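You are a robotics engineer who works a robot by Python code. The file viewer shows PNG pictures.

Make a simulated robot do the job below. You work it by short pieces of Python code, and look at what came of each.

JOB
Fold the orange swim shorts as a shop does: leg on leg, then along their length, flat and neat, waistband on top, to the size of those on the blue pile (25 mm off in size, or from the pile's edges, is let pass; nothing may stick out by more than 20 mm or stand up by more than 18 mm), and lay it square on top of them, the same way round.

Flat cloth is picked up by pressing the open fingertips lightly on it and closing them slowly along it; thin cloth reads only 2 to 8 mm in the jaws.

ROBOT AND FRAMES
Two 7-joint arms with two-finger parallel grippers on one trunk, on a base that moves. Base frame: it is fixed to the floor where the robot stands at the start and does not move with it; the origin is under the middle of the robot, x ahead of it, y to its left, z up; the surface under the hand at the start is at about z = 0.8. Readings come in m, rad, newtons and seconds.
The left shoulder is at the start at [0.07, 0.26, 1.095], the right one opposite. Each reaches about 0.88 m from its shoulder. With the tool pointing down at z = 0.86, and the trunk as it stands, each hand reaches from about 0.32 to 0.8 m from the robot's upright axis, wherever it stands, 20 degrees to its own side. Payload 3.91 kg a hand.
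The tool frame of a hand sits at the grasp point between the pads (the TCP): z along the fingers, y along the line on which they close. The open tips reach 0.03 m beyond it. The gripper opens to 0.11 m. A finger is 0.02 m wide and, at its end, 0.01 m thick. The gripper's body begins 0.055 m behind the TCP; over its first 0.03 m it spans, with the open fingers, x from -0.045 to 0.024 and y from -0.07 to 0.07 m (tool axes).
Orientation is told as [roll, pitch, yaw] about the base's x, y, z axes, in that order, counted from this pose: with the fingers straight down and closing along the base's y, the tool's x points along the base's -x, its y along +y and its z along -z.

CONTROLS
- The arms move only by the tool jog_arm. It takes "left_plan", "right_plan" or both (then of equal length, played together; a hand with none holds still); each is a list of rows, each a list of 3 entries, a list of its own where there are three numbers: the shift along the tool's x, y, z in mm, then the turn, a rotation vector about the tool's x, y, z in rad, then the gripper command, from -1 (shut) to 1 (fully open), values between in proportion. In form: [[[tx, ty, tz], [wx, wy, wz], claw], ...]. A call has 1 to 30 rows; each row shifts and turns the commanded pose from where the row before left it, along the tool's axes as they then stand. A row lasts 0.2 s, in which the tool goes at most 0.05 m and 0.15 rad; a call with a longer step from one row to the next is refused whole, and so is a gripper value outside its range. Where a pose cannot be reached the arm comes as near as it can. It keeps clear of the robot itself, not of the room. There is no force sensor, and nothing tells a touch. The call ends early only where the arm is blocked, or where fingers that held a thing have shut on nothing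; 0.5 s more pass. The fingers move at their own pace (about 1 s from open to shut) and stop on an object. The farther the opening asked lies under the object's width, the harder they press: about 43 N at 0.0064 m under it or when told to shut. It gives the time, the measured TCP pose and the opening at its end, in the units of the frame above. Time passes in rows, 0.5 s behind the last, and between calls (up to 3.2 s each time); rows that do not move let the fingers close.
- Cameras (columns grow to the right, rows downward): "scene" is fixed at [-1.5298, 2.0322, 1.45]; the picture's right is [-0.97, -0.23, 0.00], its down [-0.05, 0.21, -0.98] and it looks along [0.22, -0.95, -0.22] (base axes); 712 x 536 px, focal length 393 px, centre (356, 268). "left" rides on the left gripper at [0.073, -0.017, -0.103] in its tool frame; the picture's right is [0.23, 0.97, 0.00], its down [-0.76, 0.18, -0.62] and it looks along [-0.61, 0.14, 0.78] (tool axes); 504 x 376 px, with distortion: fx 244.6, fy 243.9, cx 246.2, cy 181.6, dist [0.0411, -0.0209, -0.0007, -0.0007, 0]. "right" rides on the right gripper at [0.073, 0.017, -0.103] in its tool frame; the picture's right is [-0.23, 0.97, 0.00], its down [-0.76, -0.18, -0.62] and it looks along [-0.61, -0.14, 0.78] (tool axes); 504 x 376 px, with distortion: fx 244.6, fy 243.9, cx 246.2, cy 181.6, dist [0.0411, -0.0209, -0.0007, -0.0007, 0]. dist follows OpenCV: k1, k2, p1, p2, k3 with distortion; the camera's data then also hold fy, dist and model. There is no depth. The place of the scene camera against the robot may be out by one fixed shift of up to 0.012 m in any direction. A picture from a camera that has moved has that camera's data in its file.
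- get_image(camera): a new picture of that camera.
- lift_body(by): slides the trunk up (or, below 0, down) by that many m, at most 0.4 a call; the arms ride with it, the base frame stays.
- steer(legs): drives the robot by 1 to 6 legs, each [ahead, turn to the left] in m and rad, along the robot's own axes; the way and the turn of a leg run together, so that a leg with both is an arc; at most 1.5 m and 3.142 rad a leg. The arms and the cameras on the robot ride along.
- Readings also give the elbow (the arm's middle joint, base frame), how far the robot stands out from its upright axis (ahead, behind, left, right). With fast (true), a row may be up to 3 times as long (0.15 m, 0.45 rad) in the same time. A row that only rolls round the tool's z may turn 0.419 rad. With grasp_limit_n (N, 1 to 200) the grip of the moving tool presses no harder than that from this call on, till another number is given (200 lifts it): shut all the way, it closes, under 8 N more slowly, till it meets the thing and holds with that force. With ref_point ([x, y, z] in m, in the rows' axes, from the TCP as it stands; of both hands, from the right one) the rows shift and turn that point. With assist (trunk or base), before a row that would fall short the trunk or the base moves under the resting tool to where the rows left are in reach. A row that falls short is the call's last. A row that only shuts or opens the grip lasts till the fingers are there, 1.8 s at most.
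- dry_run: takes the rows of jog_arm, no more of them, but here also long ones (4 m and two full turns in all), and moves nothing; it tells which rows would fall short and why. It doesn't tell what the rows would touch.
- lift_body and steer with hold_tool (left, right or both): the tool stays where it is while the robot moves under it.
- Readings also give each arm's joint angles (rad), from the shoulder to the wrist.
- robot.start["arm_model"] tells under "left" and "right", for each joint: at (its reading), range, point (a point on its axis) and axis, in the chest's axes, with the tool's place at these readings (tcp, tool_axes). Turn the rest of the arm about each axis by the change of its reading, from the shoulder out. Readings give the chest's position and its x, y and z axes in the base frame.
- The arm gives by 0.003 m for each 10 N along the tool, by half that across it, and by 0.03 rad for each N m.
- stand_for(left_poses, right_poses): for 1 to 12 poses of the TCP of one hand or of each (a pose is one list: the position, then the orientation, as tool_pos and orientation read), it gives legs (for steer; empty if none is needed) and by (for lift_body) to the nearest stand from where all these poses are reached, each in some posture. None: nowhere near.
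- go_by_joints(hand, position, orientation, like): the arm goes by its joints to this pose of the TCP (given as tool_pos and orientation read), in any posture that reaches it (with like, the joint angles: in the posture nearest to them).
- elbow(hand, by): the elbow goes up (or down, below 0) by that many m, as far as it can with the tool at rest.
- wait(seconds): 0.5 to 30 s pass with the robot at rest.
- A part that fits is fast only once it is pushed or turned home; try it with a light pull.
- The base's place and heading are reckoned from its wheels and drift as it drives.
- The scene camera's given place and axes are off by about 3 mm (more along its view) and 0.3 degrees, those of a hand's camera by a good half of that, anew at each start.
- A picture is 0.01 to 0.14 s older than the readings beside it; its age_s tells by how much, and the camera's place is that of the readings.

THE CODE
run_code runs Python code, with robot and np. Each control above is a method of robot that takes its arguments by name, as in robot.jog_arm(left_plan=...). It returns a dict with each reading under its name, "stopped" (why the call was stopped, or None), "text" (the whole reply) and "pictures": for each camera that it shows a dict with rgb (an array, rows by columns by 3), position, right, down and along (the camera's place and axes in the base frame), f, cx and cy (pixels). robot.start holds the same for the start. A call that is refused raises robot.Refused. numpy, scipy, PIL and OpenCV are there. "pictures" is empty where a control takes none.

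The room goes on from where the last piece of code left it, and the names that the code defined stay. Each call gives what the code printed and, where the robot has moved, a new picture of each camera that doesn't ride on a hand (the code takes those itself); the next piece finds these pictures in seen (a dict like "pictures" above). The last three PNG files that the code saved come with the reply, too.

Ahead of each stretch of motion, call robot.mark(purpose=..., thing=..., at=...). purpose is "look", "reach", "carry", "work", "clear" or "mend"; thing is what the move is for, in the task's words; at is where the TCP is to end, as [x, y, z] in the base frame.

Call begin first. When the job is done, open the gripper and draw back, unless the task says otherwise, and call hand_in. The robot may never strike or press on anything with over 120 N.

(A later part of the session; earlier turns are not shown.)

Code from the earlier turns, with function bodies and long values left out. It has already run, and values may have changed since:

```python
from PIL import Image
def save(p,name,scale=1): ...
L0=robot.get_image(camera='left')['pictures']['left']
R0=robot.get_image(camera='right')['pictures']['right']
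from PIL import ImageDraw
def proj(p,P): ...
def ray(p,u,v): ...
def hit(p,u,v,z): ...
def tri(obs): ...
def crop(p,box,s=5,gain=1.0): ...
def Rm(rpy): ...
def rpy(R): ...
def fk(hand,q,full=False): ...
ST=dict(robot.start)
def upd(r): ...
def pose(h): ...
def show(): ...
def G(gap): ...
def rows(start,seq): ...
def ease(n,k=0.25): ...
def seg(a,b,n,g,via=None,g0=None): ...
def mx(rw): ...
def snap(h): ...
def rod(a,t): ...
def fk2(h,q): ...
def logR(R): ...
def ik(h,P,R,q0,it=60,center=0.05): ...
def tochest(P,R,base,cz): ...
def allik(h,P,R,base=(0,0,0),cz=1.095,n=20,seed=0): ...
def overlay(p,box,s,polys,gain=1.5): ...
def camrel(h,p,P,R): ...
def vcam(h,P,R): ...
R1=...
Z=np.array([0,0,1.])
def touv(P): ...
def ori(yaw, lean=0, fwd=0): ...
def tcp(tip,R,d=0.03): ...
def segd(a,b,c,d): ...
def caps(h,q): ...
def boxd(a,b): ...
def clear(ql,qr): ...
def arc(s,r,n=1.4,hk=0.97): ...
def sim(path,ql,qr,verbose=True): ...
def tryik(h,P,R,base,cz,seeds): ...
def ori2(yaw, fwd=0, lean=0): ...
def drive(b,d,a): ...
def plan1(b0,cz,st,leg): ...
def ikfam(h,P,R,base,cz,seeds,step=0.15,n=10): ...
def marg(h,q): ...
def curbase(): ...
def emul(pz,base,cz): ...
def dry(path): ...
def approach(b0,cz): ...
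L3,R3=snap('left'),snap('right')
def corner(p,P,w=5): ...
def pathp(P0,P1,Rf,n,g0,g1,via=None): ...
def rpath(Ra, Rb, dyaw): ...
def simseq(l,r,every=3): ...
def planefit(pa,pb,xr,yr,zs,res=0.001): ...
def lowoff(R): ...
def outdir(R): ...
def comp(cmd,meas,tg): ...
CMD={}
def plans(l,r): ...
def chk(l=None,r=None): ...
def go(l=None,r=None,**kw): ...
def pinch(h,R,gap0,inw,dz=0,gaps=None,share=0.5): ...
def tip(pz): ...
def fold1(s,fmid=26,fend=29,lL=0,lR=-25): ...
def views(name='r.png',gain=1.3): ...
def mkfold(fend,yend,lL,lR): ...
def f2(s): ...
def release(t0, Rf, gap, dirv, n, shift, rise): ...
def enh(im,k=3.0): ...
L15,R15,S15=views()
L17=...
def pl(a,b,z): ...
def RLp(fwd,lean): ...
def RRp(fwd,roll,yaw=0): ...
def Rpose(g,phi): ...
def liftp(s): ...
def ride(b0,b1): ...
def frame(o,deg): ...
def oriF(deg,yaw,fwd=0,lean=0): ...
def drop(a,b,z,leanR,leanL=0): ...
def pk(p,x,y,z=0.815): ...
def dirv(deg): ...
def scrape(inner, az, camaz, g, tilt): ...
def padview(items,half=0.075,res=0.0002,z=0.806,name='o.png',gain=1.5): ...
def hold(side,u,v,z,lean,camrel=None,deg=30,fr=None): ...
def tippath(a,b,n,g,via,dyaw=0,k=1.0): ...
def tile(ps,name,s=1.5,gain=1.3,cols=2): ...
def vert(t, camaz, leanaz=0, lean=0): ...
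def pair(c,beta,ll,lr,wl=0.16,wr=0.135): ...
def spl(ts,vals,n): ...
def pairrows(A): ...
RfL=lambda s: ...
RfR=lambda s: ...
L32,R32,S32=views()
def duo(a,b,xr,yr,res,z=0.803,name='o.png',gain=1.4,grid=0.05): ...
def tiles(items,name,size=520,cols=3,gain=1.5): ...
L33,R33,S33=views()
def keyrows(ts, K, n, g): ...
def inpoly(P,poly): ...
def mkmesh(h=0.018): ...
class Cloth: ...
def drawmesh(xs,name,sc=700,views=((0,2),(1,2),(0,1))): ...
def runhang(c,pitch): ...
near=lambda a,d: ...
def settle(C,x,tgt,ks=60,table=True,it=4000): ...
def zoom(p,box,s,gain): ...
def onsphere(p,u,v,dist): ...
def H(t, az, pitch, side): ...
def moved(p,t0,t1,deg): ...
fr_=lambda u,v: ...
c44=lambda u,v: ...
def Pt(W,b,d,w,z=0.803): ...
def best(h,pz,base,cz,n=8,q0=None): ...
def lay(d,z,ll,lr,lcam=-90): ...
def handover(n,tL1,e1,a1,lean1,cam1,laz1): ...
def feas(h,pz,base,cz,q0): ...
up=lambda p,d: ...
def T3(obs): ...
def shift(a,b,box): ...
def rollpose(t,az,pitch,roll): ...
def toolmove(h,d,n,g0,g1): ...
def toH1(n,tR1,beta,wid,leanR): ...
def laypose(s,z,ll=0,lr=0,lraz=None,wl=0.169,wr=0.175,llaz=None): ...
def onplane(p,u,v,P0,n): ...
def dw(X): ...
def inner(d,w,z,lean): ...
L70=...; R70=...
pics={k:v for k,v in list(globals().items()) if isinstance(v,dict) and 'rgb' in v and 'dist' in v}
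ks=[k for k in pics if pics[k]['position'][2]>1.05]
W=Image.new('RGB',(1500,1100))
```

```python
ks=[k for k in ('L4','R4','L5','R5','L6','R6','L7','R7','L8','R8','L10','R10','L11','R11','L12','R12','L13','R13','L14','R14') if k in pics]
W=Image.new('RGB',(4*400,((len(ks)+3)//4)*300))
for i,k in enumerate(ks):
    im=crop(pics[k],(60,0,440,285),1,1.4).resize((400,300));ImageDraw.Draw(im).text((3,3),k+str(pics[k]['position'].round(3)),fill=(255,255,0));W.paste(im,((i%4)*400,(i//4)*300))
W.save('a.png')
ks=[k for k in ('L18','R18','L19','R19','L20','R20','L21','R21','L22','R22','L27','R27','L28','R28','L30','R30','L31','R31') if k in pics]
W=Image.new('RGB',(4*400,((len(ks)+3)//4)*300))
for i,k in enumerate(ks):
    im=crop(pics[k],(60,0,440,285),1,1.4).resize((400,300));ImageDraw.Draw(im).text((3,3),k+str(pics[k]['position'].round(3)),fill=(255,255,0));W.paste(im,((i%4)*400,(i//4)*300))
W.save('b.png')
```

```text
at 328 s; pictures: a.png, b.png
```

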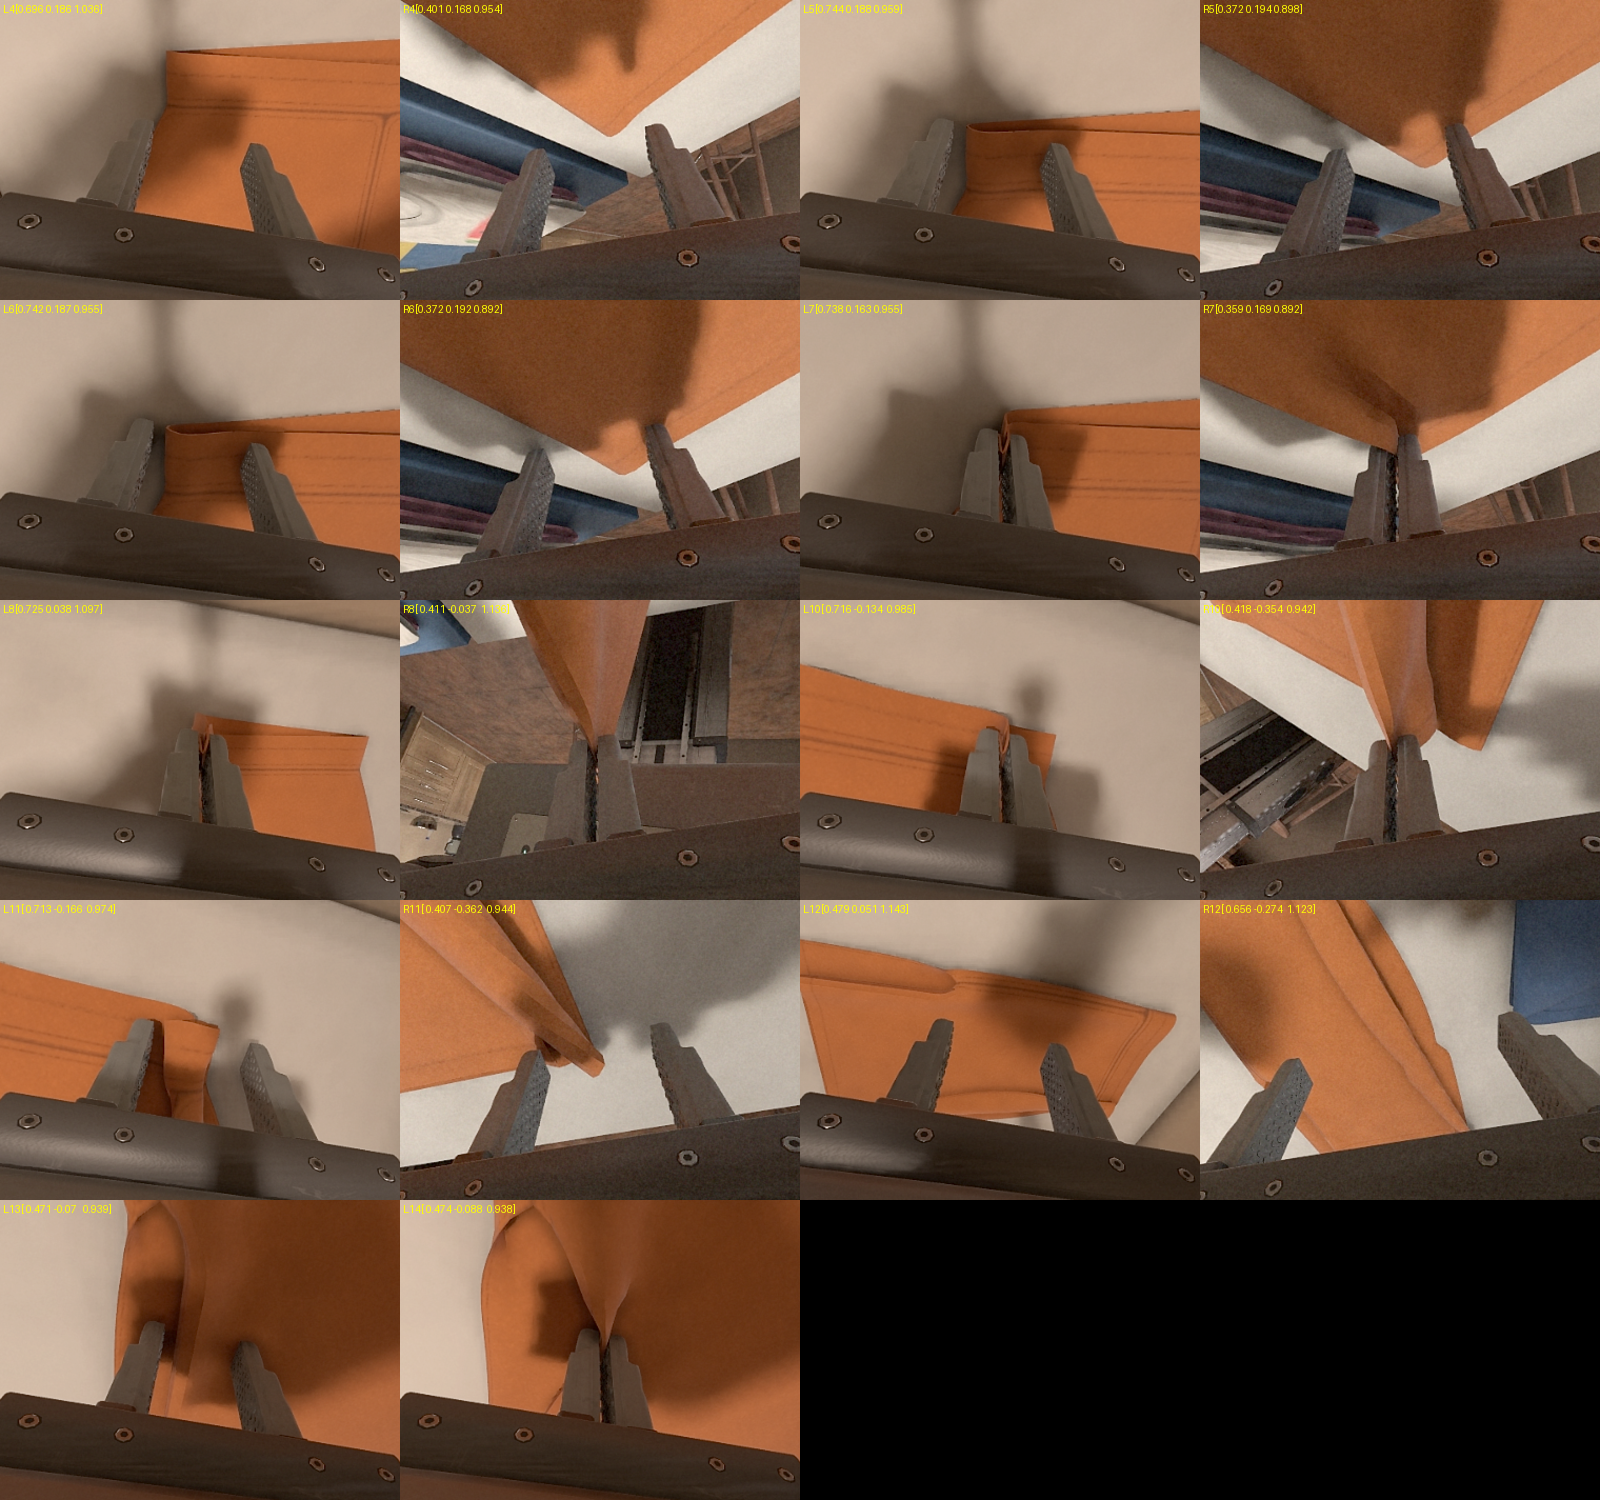

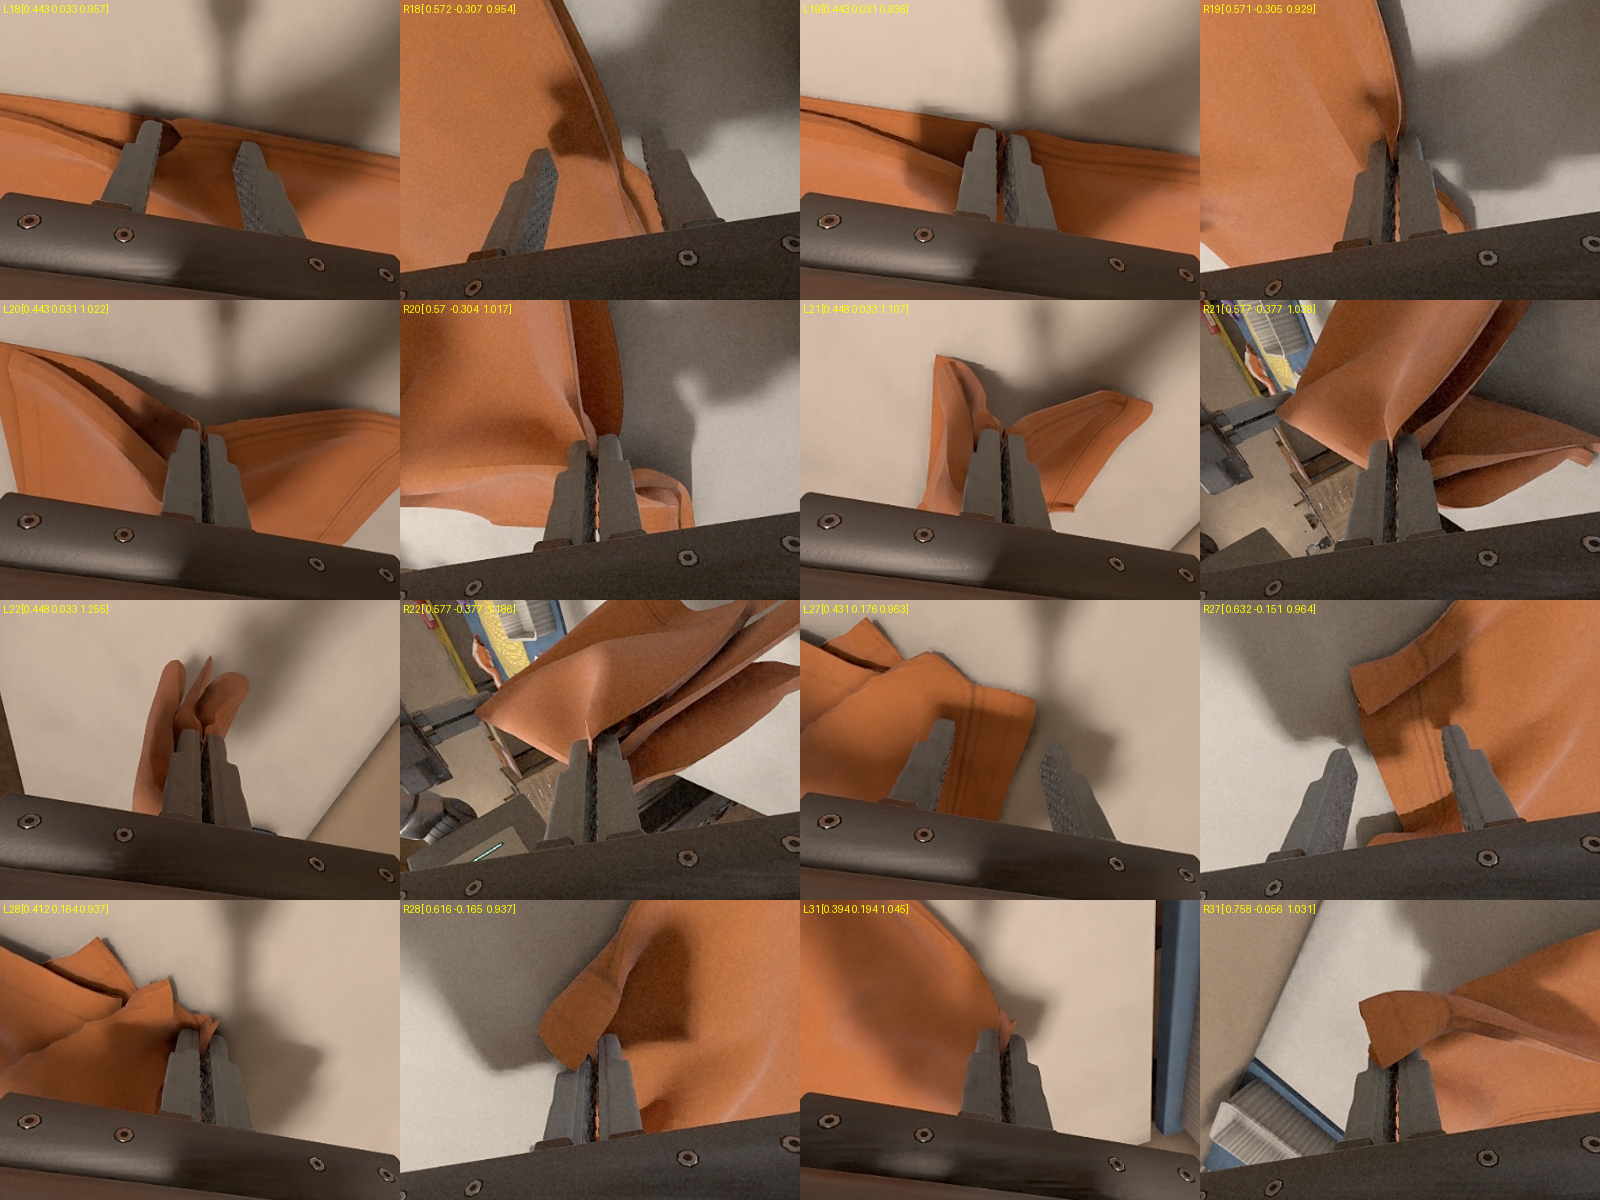

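```python
gL=np.array([0.715,0.232]);gR=np.array([0.778,-0.188]);pL=np.array([0.397,0.228]);pR=np.array([0.257,-0.172])
def fp(xy,z,tilt,az): return vert((xy[0],xy[1],z),az-90,az,tilt)
ql,qr=ST['left_joint angles'],ST['right_joint angles']
for b1,b2,cz in(((0.09,-0.152,9),(-0.19,-0.085,-14),1.12),((0.09,-0.152,9),(-0.2,-0.16,-6),1.12)):
    B1=(b1[0],b1[1],np.radians(b1[2]));B2=(b2[0],b2[1],np.radians(b2[2]));print(b1,b2)
    path=[('over',B1,cz,fp(gL,0.9,0,-5),fp(gR,0.9,0,5)),('pick',B1,cz,fp(gL+[0.012,0],0.80,-3,-5),fp(gR+[0.008,0],0.80,-3,5)),('up',B1,cz,fp((0.67,0.23),0.92,10,-5),fp((0.69,-0.18),1.02,10,0)),
      ('apex',B1,cz,fp((0.555,0.23),0.97,25,-6),fp((0.52,-0.18),1.10,25,-6)),('apex2',B2,cz,fp((0.555,0.23),0.97,25,-6),fp((0.52,-0.18),1.10,25,-6)),
      ('down',B2,cz,fp((0.45,0.23),0.92,33,-10),fp((0.35,-0.175),1.0,33,-10)),('place',B2,cz,fp(pL,0.812,38,-15),fp(pR,0.812,38,-12)),('out',B2,cz,fp(pL-[0.04,0],0.84,38,-15),fp(pR-[0.04,0],0.84,38,-12))]
    sim(path,ql,qr);print(dry(path))
```

```text
(0.09, -0.152, 9) (-0.19, -0.085, -14)
over L 0.000 0.00 [ 1.94  0.21 -2.44  0.96 -1.1   0.74 -2.62] R 0.000 0.00 [ 1.88 -0.03 -2.3   0.82 -1.23  0.72  0.93] arm 0.252 chest 0.243
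pick L 0.000 0.00 [ 1.71  0.1  -2.55  0.69 -1.01  0.82 -2.65] R 0.000 0.00 [ 1.67 -0.12 -2.48  0.58 -1.08  0.84  0.92] arm 0.245 chest 0.247
up L 0.000 0.00 [ 2.01  0.53 -2.1   1.47 -1.16  0.29 -2.44] R 0.000 0.00 [ 2.22  0.17 -2.06  1.53 -1.23  0.48  1.47] arm 0.252 chest 0.241
apex L 0.000 0.00 [ 2.15  0.92 -1.91  2.19 -1.24 -0.01 -2.13] R 0.000 0.00 [ 2.59  0.17 -1.8   2.2  -1.23  0.46  2.24] arm 0.252 chest 0.136
apex2 L 0.000 0.00 [ 2.06  0.91 -2.01  1.44 -1.22  0.04 -2.48] R 0.015 0.05 [ 2.27 -0.38 -2.55  0.82 -0.63  0.85  1.44] arm 0.252 chest 0.179
down L 0.000 0.00 [ 1.91  1.24 -1.8   2.05 -1.22 -0.3  -2.32] R 0.000 0.00 [ 2.23 -0.13 -1.92  1.77 -1.17 -0.    1.83] arm 0.252 chest 0.189
place L 0.000 0.00 [ 1.37  1.41 -1.64  2.2  -0.8  -0.59 -2.61] R 0.000 0.00 [ 1.88 -0.38 -2.12  2.07 -1.35 -0.5   2.46] arm 0.164 chest 0.097
out L 0.000 0.00 [ 1.32  1.48 -1.48  2.37 -0.97 -0.6  -2.46] R 0.006 0.02 [ 1.93 -0.38 -2.02  2.23 -1.45 -0.44  2.61] arm 0.138 chest 0.061
right hand would fall short: row 5, 6, 8 (row 5: the arm would meet the robot's body; short by 0.056 m and 0.052 rad; the last pose is in reach with the trunk moved by -0.05 m; with assist the robot looks for a place from which the rows are in reach)
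(0.09, -0.152, 9) (-0.2, -0.16, -6)
over L 0.000 0.00 [ 1.94  0.21 -2.44  0.96 -1.1   0.74 -2.62] R 0.000 0.00 [ 1.88 -0.03 -2.3   0.82 -1.23  0.72  0.93] arm 0.252 chest 0.243
pick L 0.000 0.00 [ 1.71  0.1  -2.55  0.69 -1.01  0.82 -2.65] R 0.000 0.00 [ 1.67 -0.12 -2.48  0.58 -1.08  0.84  0.92] arm 0.245 chest 0.247
up L 0.000 0.00 [ 2.01  0.53 -2.1   1.47 -1.16  0.29 -2.44] R 0.000 0.00 [ 2.22  0.17 -2.06  1.53 -1.23  0.48  1.47] arm 0.252 chest 0.241
apex L 0.000 0.00 [ 2.15  0.92 -1.91  2.19 -1.24 -0.01 -2.13] R 0.000 0.00 [ 2.59  0.17 -1.8   2.2  -1.23  0.46  2.24] arm 0.252 chest 0.136
apex2 L 0.000 0.00 [ 2.02  0.73 -2.11  1.12 -1.09  0.23 -2.69] R 0.015 0.05 [ 2.25 -0.38 -2.55  0.79 -0.74  0.85  1.46] arm 0.252 chest 0.180
down L 0.000 0.00 [ 1.88  1.14 -1.83  1.8  -1.08 -0.18 -2.59] R 0.000 0.00 [ 2.24 -0.19 -1.94  1.71 -1.21  0.05  1.94] arm 0.252 chest 0.187
place L 0.000 0.00 [ 1.44  1.32 -1.7   1.98 -0.72 -0.39 -2.82] R 0.006 0.02 [ 1.82 -0.38 -2.05  1.96 -1.45 -0.42  2.49] arm 0.159 chest 0.106
out L 0.000 0.00 [ 1.39  1.42 -1.53  2.14 -0.86 -0.42 -2.75] R 0.016 0.06 [ 1.93 -0.38 -1.98  2.12 -1.45 -0.34  2.62] arm 0.134 chest 0.074
right hand would fall short: row 5, 6, 8 (row 5: the arm would meet the robot's body; short by 0.053 m and 0.035 rad; the last pose is in reach with the trunk moved by -0.15 m; with assist the robot looks for a place from which the rows are in reach)
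at 328 s; pictures: scene
```

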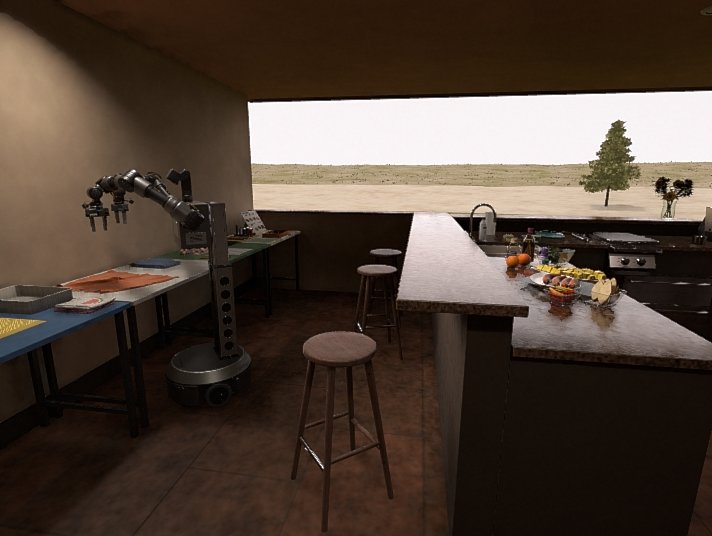

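```python
for b1,back,dh,cz in(((0.09,-0.152,9),0.27,0,1.13),((0.09,-0.152,9),0.25,8,1.13),((0.092,-0.135,10),0.27,3,1.13)):
    B1=(b1[0],b1[1],np.radians(b1[2]));hm=np.radians(b1[2]+dh/2);B2=(b1[0]-back*np.cos(hm),b1[1]-back*np.sin(hm),np.radians(b1[2]+dh));print(b1,np.round(B2,3))
    path=[('pick',B1,cz,fp(gL+[0.012,0],0.80,-3,-5),fp(gR+[0.008,0],0.80,-3,5)),
      ('apex',B1,cz,fp((0.545,0.23),0.97,25,-6),fp((0.50,-0.18),1.10,25,-6)),('apex2',B2,cz,fp((0.545,0.23),0.97,25,-6),fp((0.50,-0.18),1.10,25,-6)),
      ('down',B2,cz,fp((0.45,0.23),0.92,33,-10),fp((0.35,-0.175),1.0,30,-10)),('place',B2,cz,fp(pL,0.812,38,-15),fp(pR,0.812,35,-12)),('out',B2,cz,fp(pL-[0.03,0],0.84,38,-15),fp(pR-[0.03,0],0.84,33,-12))]
    sim(path,ql,qr);print(dry(path))
```

```text
(0.09, -0.152, 9) [-0.177 -0.194  0.157]
pick L 0.000 0.00 [ 1.69  0.1  -2.55  0.67 -1.    0.82 -2.65] R 0.000 0.00 [ 1.65 -0.13 -2.49  0.57 -1.07  0.84  0.93] arm 0.246 chest 0.247
apex L 0.000 0.00 [ 2.14  0.94 -1.91  2.24 -1.23 -0.04 -2.11] R 0.000 0.00 [ 2.59  0.16 -1.75  2.27 -1.22  0.45  2.34] arm 0.252 chest 0.117
apex2 L 0.000 0.00 [ 1.94  0.36 -2.22  0.89 -0.92  0.44 -2.7 ] R 0.000 0.00 [ 2.26 -0.03 -2.11  1.17 -1.27  0.41  1.41] arm 0.252 chest 0.216
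down L 0.000 0.00 [ 1.86  0.8  -1.93  1.6  -0.9  -0.07 -2.66] R 0.000 0.00 [ 2.29 -0.03 -2.01  1.96 -1.23  0.1   2.23] arm 0.252 chest 0.180
place L 0.000 0.00 [ 1.57  0.98 -1.89  1.78 -0.62 -0.28 -2.88] R 0.000 0.00 [ 1.87 -0.38 -2.16  2.13 -1.42 -0.3   2.88] arm 0.166 chest 0.089
out L 0.000 0.00 [ 1.57  1.06 -1.78  1.91 -0.74 -0.31 -2.84] R 0.001 0.00 [ 1.94 -0.38 -2.04  2.23 -1.45 -0.21  2.95] arm 0.141 chest 0.063
every row is in reach
(0.09, -0.152, 9) [-0.154 -0.208  0.297]
pick L 0.000 0.00 [ 1.69  0.1  -2.55  0.67 -1.    0.82 -2.65] R 0.000 0.00 [ 1.65 -0.13 -2.49  0.57 -1.07  0.84  0.93] arm 0.246 chest 0.247
apex L 0.000 0.00 [ 2.14  0.94 -1.91  2.24 -1.23 -0.04 -2.11] R 0.000 0.00 [ 2.59  0.16 -1.75  2.27 -1.22  0.45  2.34] arm 0.252 chest 0.117
apex2 L 0.000 0.00 [ 1.91  0.17 -2.3   0.76 -0.83  0.58 -2.69] R 0.000 0.00 [ 2.34  0.15 -2.13  1.46 -1.28  0.36  1.61] arm 0.252 chest 0.235
down L 0.000 0.00 [ 1.87  0.63 -1.99  1.52 -0.82  0.   -2.68] R 0.000 0.00 [ 2.35  0.03 -2.03  2.14 -1.24  0.13  2.44] arm 0.252 chest 0.155
place L 0.000 0.00 [ 1.62  0.81 -1.98  1.71 -0.56 -0.21 -2.88] R 0.015 0.05 [ 1.94 -0.38 -2.22  2.2  -1.32 -0.21  2.98] arm 0.176 chest 0.089
out L 0.000 0.00 [ 1.63  0.9  -1.87  1.84 -0.68 -0.26 -2.86] R 0.022 0.08 [ 2.06 -0.38 -2.13  2.26 -1.25 -0.1   2.98] arm 0.158 chest 0.074
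right hand would fall short: row 5, 6 (row 5: joint 5, 7 at its end (1 is at the shoulder); short by 0.033 m and 0.017 rad; the last pose is in reach with the trunk moved by -0.15 m; with assist the robot looks for a place from which the rows are in reach)
(0.092, -0.135, 10) [-0.173 -0.189  0.227]
pick L 0.000 0.00 [ 1.69  0.06 -2.55  0.69 -0.99  0.82 -2.61] R 0.000 0.00 [ 1.66 -0.02 -2.31  0.65 -1.18  0.67  0.84] arm 0.251 chest 0.256
apex L 0.000 0.00 [ 2.13  0.87 -1.92  2.25 -1.22 -0.05 -2.05] R 0.000 0.00 [ 2.6   0.21 -1.75  2.33 -1.23  0.46  2.36] arm 0.252 chest 0.113
apex2 L 0.000 0.00 [ 1.92  0.23 -2.27  0.79 -0.87  0.53 -2.68] R 0.000 0.00 [ 2.29  0.09 -2.12  1.32 -1.28  0.37  1.49] arm 0.252 chest 0.229
down L 0.000 0.00 [ 1.86  0.68 -1.96  1.55 -0.86 -0.04 -2.65] R 0.000 0.00 [ 2.32  0.04 -2.03  2.07 -1.24  0.1   2.31] arm 0.252 chest 0.173
place L 0.000 0.00 [ 1.6   0.86 -1.94  1.74 -0.6  -0.26 -2.86] R 0.002 0.01 [ 1.93 -0.38 -2.23  2.22 -1.34 -0.29  2.98] arm 0.178 chest 0.086
out L 0.000 0.00 [ 1.6   0.95 -1.83  1.88 -0.72 -0.3  -2.82] R 0.010 0.03 [ 2.05 -0.38 -2.15  2.29 -1.26 -0.18  2.98] arm 0.161 chest 0.072
right hand would fall short: row 6 (row 6: joint 5, 7 at its end (1 is at the shoulder); short by 0.022 m and 0.017 rad; the last pose is in reach with the trunk moved by -0.1 m; with assist the robot looks for a place from which the rows are in reach)
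at 328 s; pictures: scene
```

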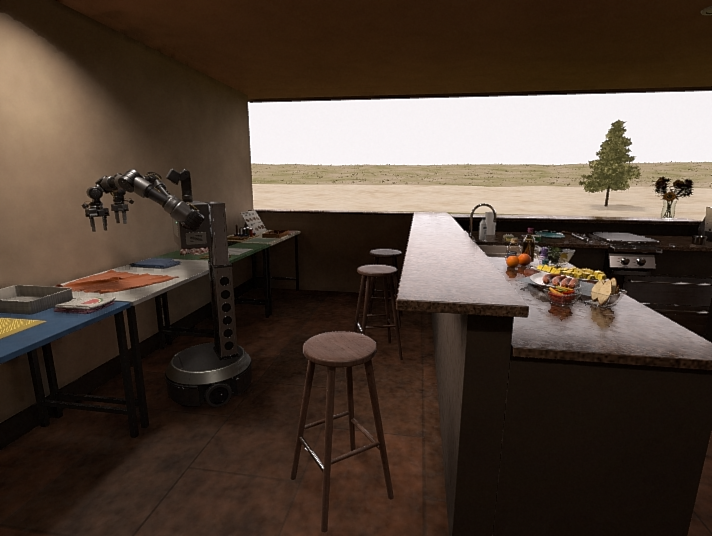

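```python
robot.mark(purpose='reach',thing='orange swim shorts: the far side seam, at waist and hem',at=[0.775,-0.19,0.90])
res=upd(robot.steer(legs=[[0.055,0.0],[0.008,float(np.radians(8)-curbase()[2])]],hold_tool='both'));print(res['stopped'])
res=upd(robot.lift_body(by=-0.09));print(res['stopped'])
for h in CMD:CMD[h]=pose(h)
show()
a=fp((0.705,0.225),0.875,0,0);b_=fp((0.765,-0.188),0.875,0,5)
l=tippath(CMD['left'],a,13,G(0.05),np.array([0.66,0.21,1.03]));r=tippath(CMD['right'],b_,13,G(0.055),np.array([0.74,-0.2,1.02]))
print(mx(rows(CMD['left'],l)),mx(rows(CMD['right'],r)))
if chk(l,r):
    go(l[:7],r[:7]) if False else None
    go(l,r);show();L71,R71,S71=views();padview([(L71,pose('left'),0.05),(R71,pose('right'),0.055)],half=0.11,res=0.0003,z=0.802)
```

```text
None
None
left [0.4665, 0.1427, 1.0906] [0.0, 0.0, 2.904] gap 0.0545 q [2.349, 0.632, -1.826, 2.161, -1.408, 0.637, -0.456] el [0.326, 0.346, 1.355]
right [0.6585, -0.216, 1.0916] [0.0, 0.002, 1.438] gap 0.0551 q [2.368, 0.169, -2.255, 1.543, -1.087, 0.798, 1.574] el [0.48, -0.399, 1.389]
base [0.0929, -0.1554, 0.148] chest [0.0913, -0.1534, 1.1333] t 336.9 stopped None
(np.float64(33.922233328600285), np.float64(0.11969)) (np.float64(24.260876035296004), np.float64(0.01976082994208492))
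every row is in reach
left meas-cmd mm [ 0.7  0.5 -1.2] rot [-0.     0.002  0.   ]
right meas-cmd mm [ 0.3 -1.  -0.9] rot [-0.002  0.005 -0.005]
left [0.7057, 0.2255, 0.9038] [0.002, 0.0, 1.571] gap 0.0497 q [1.874, 0.288, -2.3, 1.042, -1.145, 0.567, -2.52] el [0.465, 0.2519, 1.224]
right [0.7653, -0.189, 0.9041] [0.005, 0.002, 1.653] gap 0.0551 q [1.85, 0.007, -2.267, 0.949, -1.145, 0.625, 1.044] el [0.562, -0.325, 1.2179]
base [0.0929, -0.1554, 0.148] chest [0.0919, -0.1536, 1.133] t 340.0 stopped None
at 340 s; pictures: scene, r.png, s.png, o.png
```

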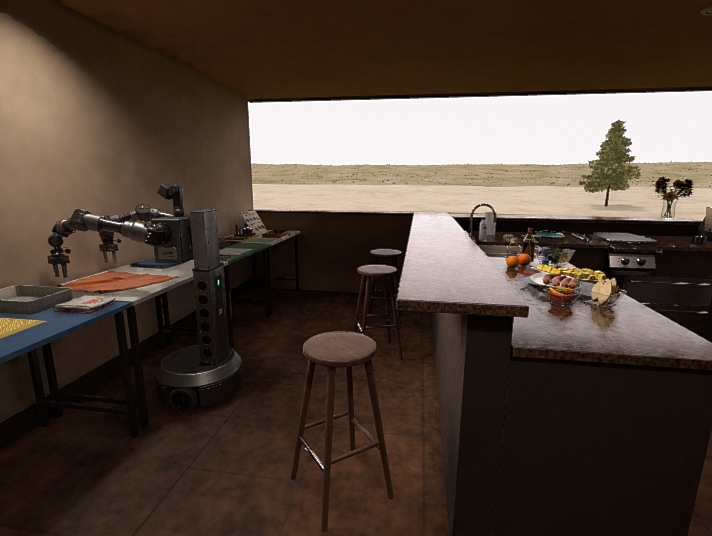

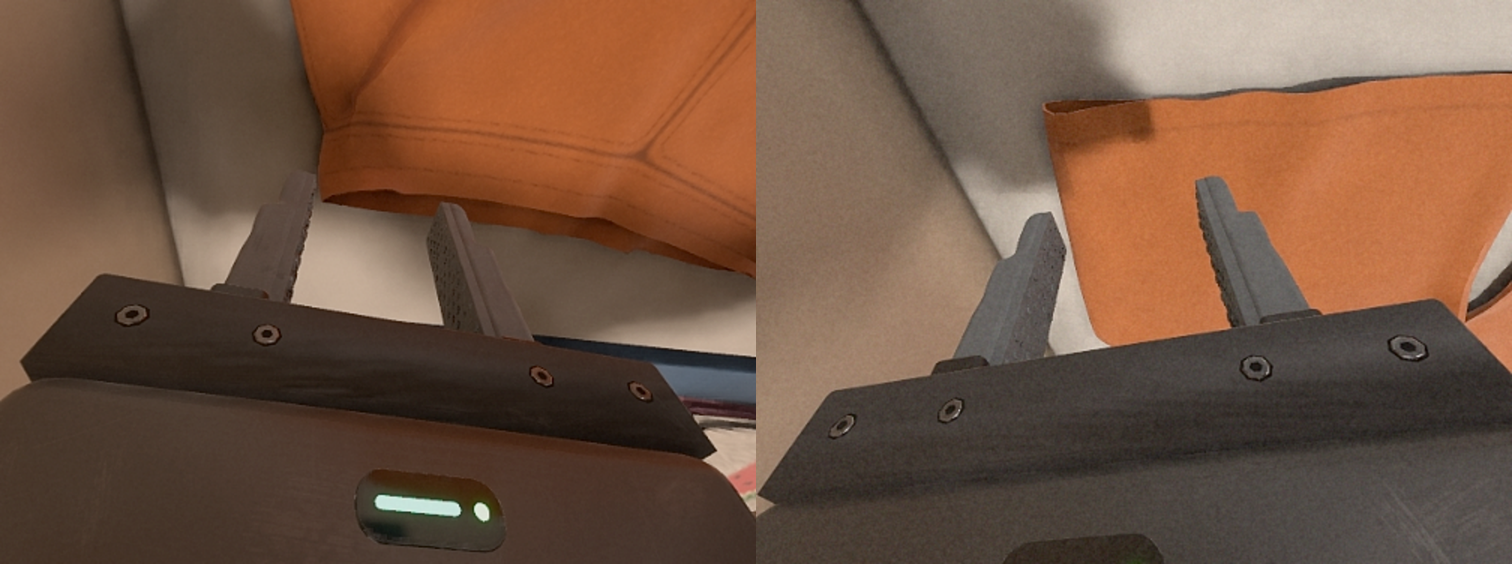

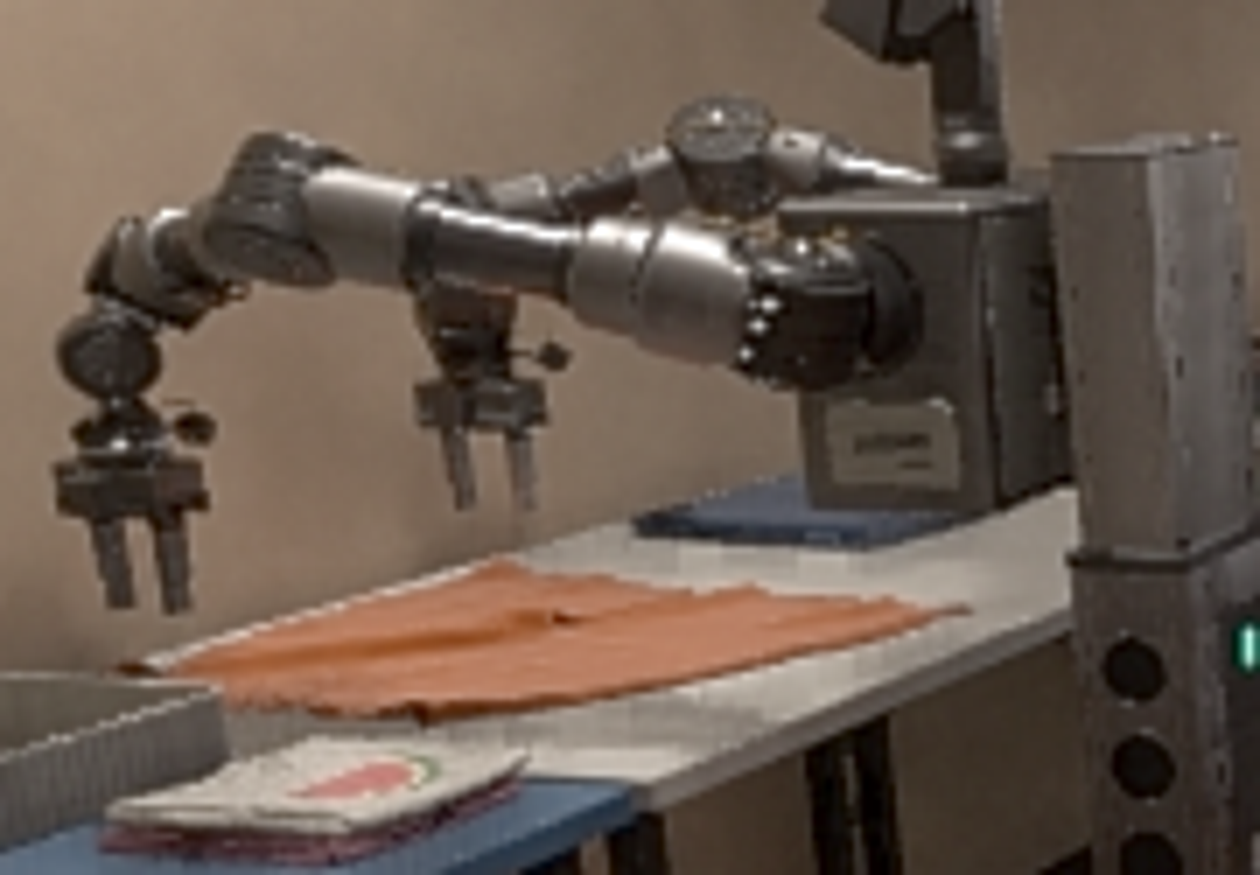

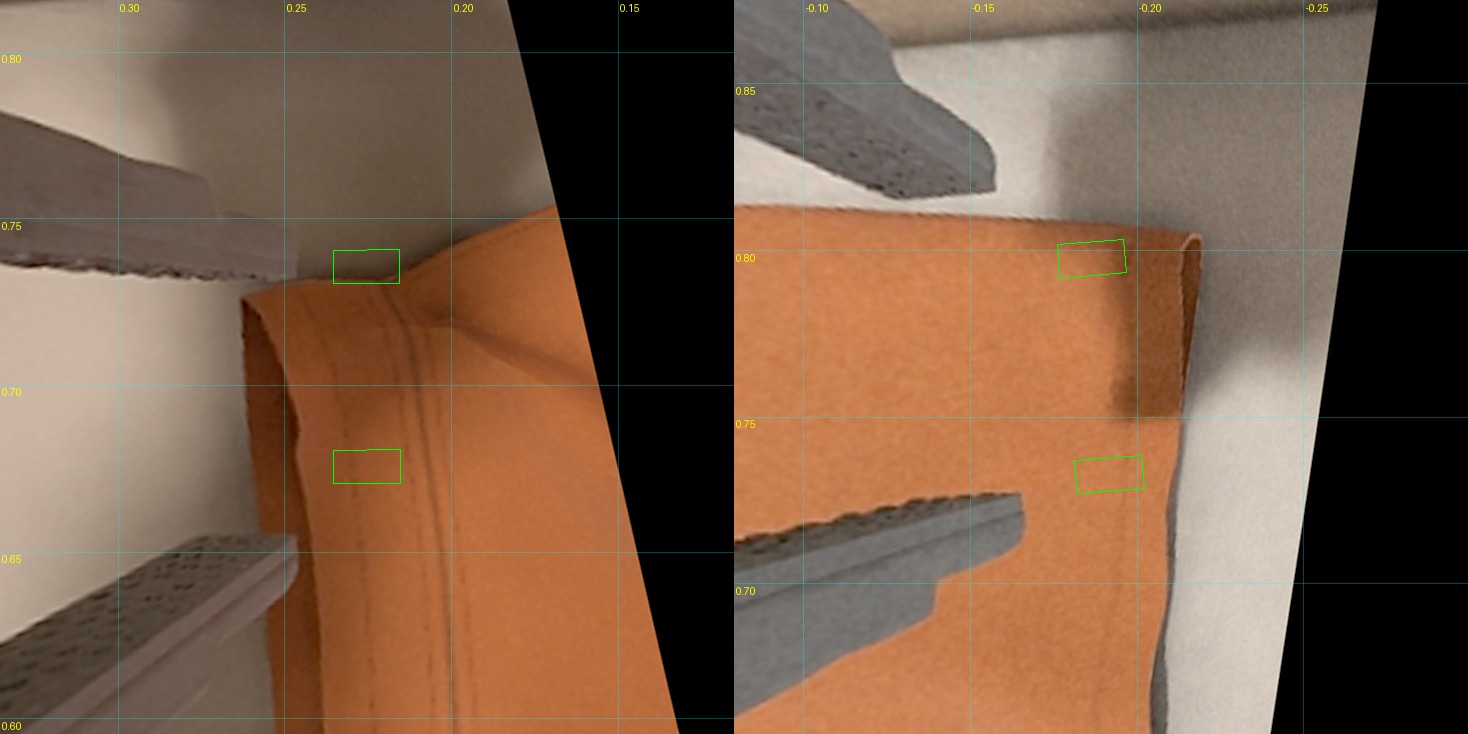

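```python
P,R=pose('right')
for u,v in((848-756,388),(1440-756,298),(757-756,495),(1511-756,382)):
    d=R.T@ray(R71,u/1.5,v/1.5);o=R.T@(R71['position']-P)
    print([(o+d*(z-o[2])/d[2]).round(3).tolist() for z in(-0.055,-0.07)],(o+d*(0.024-o[0])/d[0]).round(3))
print('front centre seam',hit(L71,645/1.5,152/1.5,0.806),hit(L71,748/1.5,30/1.5,0.806),'crotch',hit(R71,(1467-756)/1.5,320/1.5,0.815))
sL=scrape((0.690,0.232,0.8015),9,-81,0.052,3.6);sR=scrape((0.757,-0.197,0.8003),8,-82,0.056,2.2)
def down(h,s,g,n=7):
    l=tippath(CMD[h],up(s,0.008),n,G(g),tip(s)+0.04*Z);return l+[(*up(s,0.003),G(g)),(*s,G(g))]
l=down('left',sL,0.052);r=down('right',sR,0.056);print(sR[0],mx(rows(CMD['left'],l)));ok=chk(l,r)
```

```text
[[0.017, -0.059, -0.055], [0.035, -0.035, -0.07]] [ 0.024 -0.05  -0.061]
[[0.017, 0.06, -0.055], [0.035, 0.046, -0.07]] [ 0.024  0.055 -0.061]
[[-0.026, -0.126, -0.055], [0.005, -0.081, -0.07]] [ 0.024 -0.054 -0.079]
[[-0.013, 0.082, -0.055], [0.014, 0.061, -0.07]] [ 0.024  0.053 -0.076]
front centre seam [0.558 0.192 0.806] [0.55  0.132 0.806] crotch [ 0.535 -0.03   0.815]
[ 0.786 -0.193  0.829] (np.float64(12.356816782650782), np.float64(0.028128089163681206))
every row is in reach
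at 340 s; pictures: scene
```

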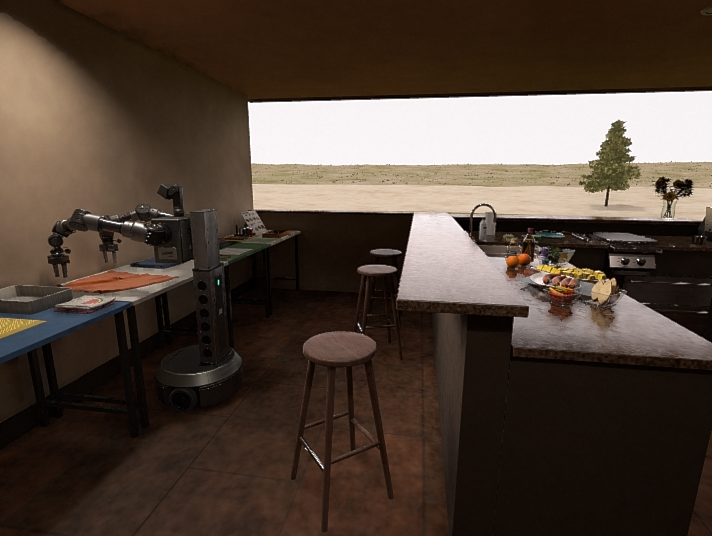

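```python
sR=scrape((0.763,-0.197,0.8003),8,-82,0.051,2.4)
l=down('left',sL,0.052);r=down('right',sR,0.051)
if chk(l,r):
    robot.mark(purpose='reach',thing='orange swim shorts: the far side seam, at waist and hem',at=sR[0].round(3).tolist())
    go(l,r);show();L72,R72,S72=views();padview([(L72,pose('left'),0.052),(R72,pose('right'),0.051)],half=0.07,res=0.0002,z=0.802)
```

```text
every row is in reach
left meas-cmd mm [0.41  0.146 2.692] rot [-0.002 -0.007 -0.004]
right meas-cmd mm [ 0.026 -0.921  2.594] rot [-0.002 -0.002  0.002]
left [0.7179, 0.2365, 0.8325] [0.056, 0.003, 1.724] gap 0.0524 q [1.688, 0.182, -2.4, 0.733, -1.103, 0.695, -2.487] el [0.488, 0.217, 1.155]
right [0.7895, -0.1942, 0.8318] [0.04, 0.002, 1.712] gap 0.051 q [1.646, -0.129, -2.485, 0.565, -1.066, 0.822, 0.869] el [0.559, -0.278, 1.137]
base [0.0929, -0.1554, 0.148] chest [0.0904, -0.1538, 1.1337] t 342.1 stopped None
at 342 s; pictures: scene, r.png, s.png, o.png
```

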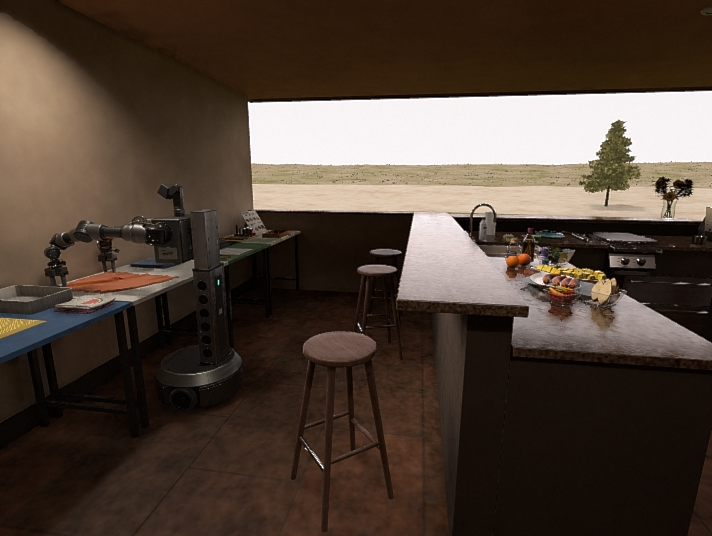

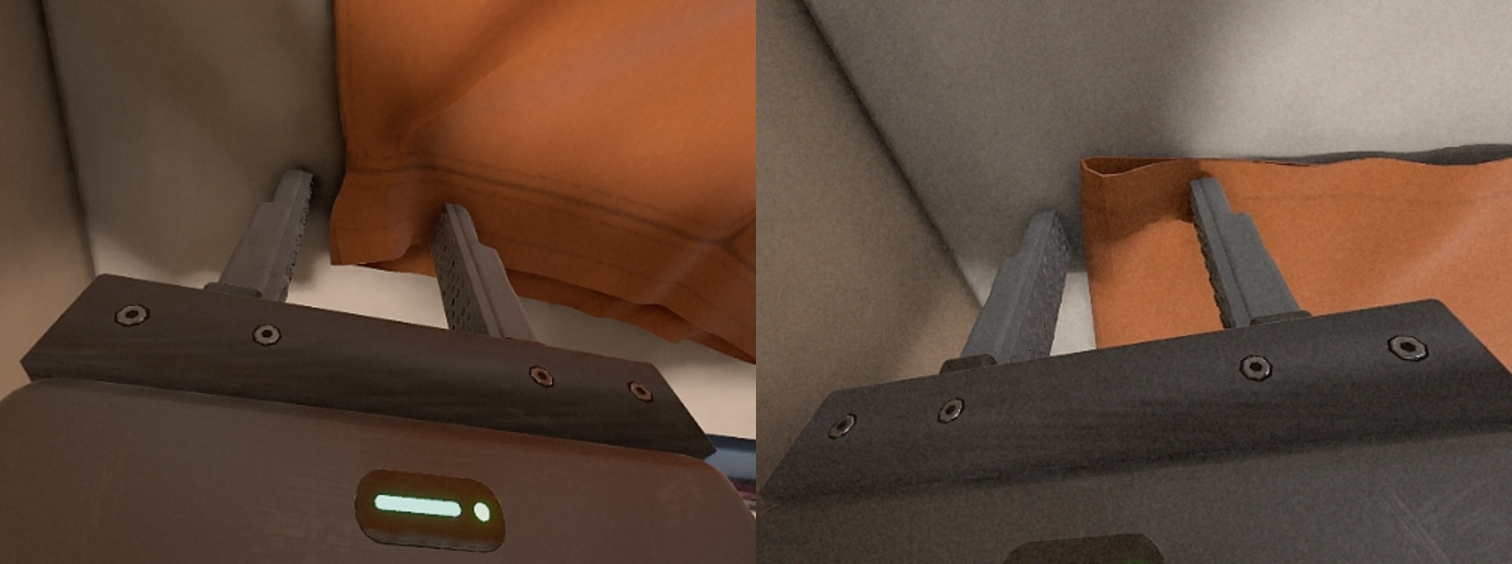

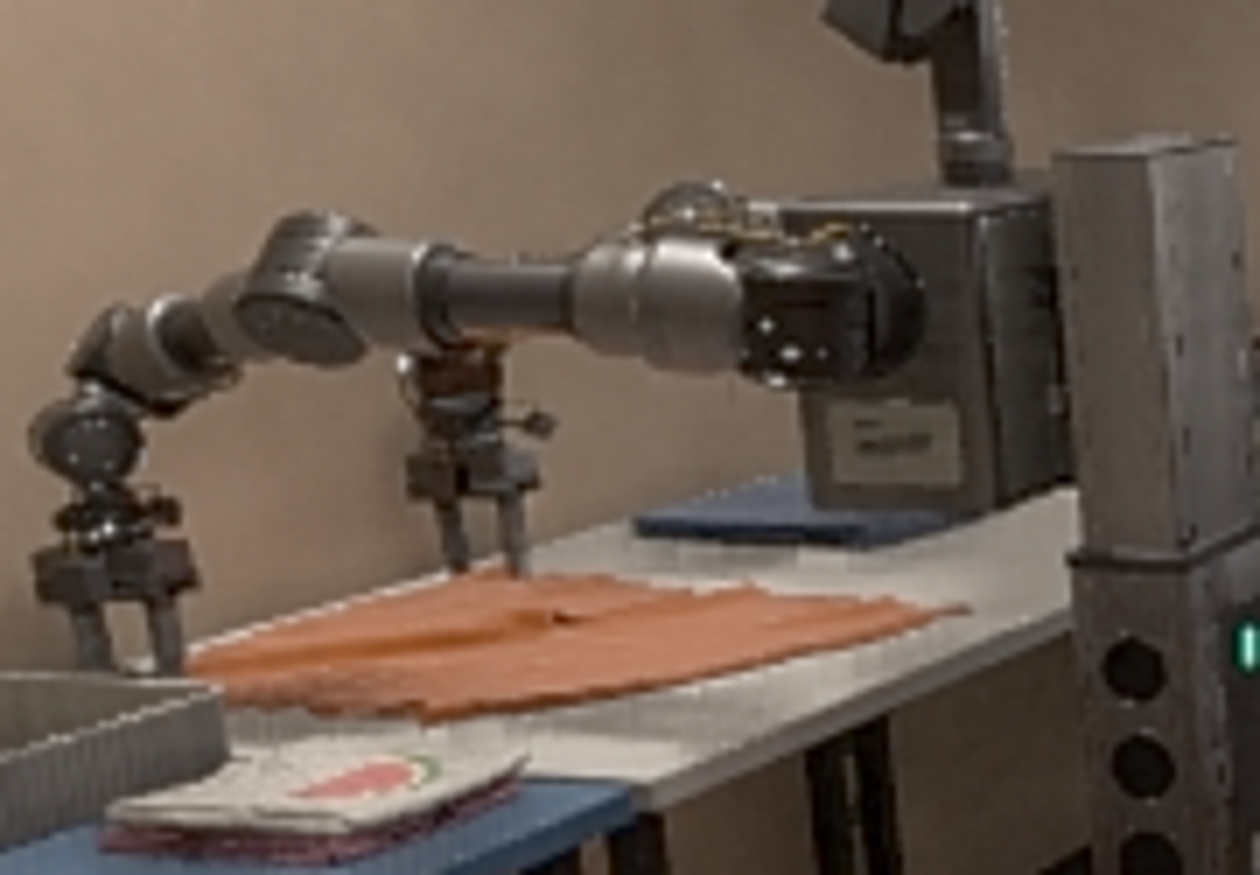

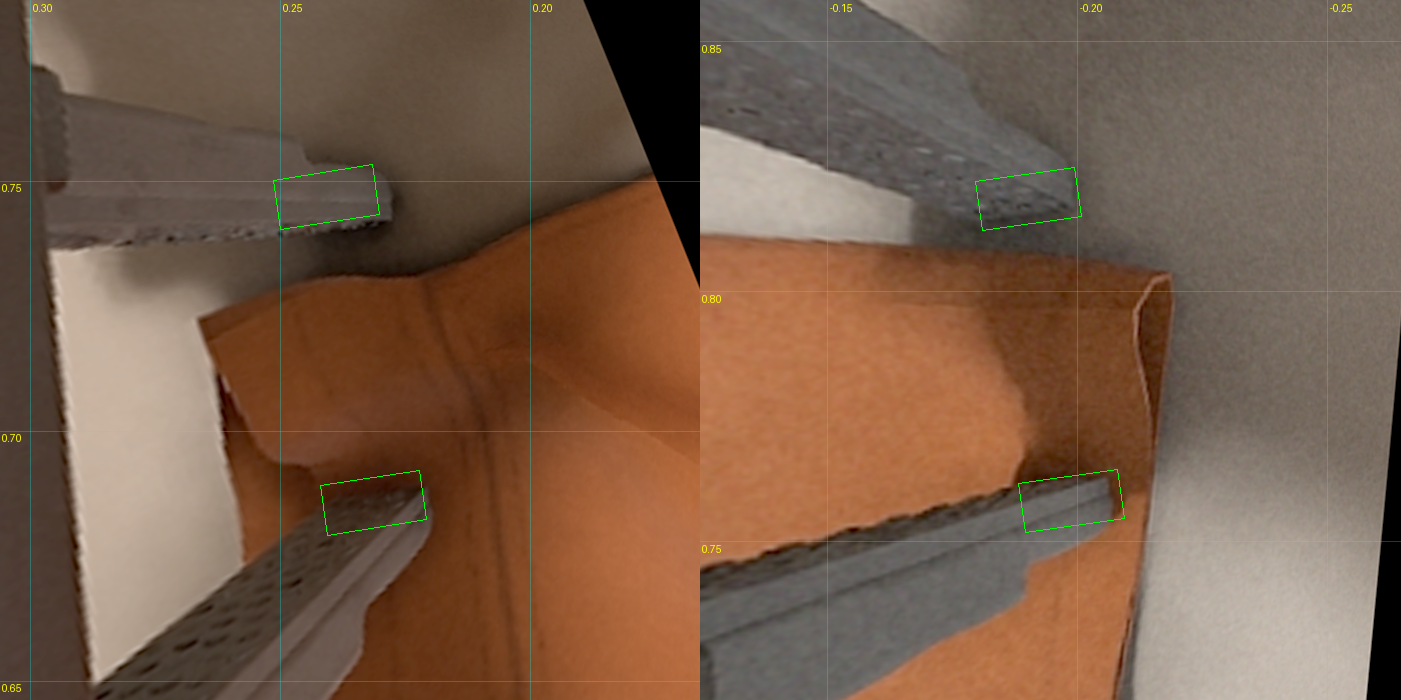

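```python
l=pinch('left',sL[1],0.052,-dirv(9),dz=0.0005);r=pinch('right',sR[1],0.051,-dirv(8),dz=0.0005)
print([(x[0].round(4).tolist(),round(x[2],2)) for x in r])
robot.mark(purpose='work',thing='orange swim shorts: pinch the far side seam',at=r[-1][0].round(3).tolist())
go(l,r);show();L73,R73,S73=views()
```

```text
[([0.7868, -0.1937, 0.8295], -0.17), ([0.7841, -0.194, 0.8297], -0.27), ([0.7814, -0.1944, 0.8297], -0.37), ([0.7787, -0.1948, 0.8297], -0.47), ([0.776, -0.1952, 0.8297], -0.57), ([0.7733, -0.1955, 0.8297], -0.66), ([0.7707, -0.1959, 0.8297], -0.76), ([0.7662, -0.1965, 0.8297], -1.0), ([0.7662, -0.1965, 0.8297], -1.0), ([0.7662, -0.1965, 0.8297], -1.0)]
left meas-cmd mm [1.115 0.1   2.692] rot [-0.001 -0.009  0.005]
right meas-cmd mm [ 0.698 -0.15   2.794] rot [-0.002 -0.002  0.002]
left [0.6949, 0.2327, 0.833] [0.054, 0.002, 1.733] gap 0.0051 q [1.731, 0.288, -2.286, 0.965, -1.121, 0.534, -2.402] el [0.474, 0.252, 1.172]
right [0.7669, -0.1967, 0.8325] [0.04, 0.002, 1.712] gap 0.0035 q [1.695, -0.019, -2.278, 0.812, -1.131, 0.595, 0.913] el [0.568, -0.315, 1.16]
base [0.0929, -0.1554, 0.148] chest [0.091, -0.1537, 1.1334] t 344.2 stopped None
at 344 s; pictures: scene, r.png, s.png
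```

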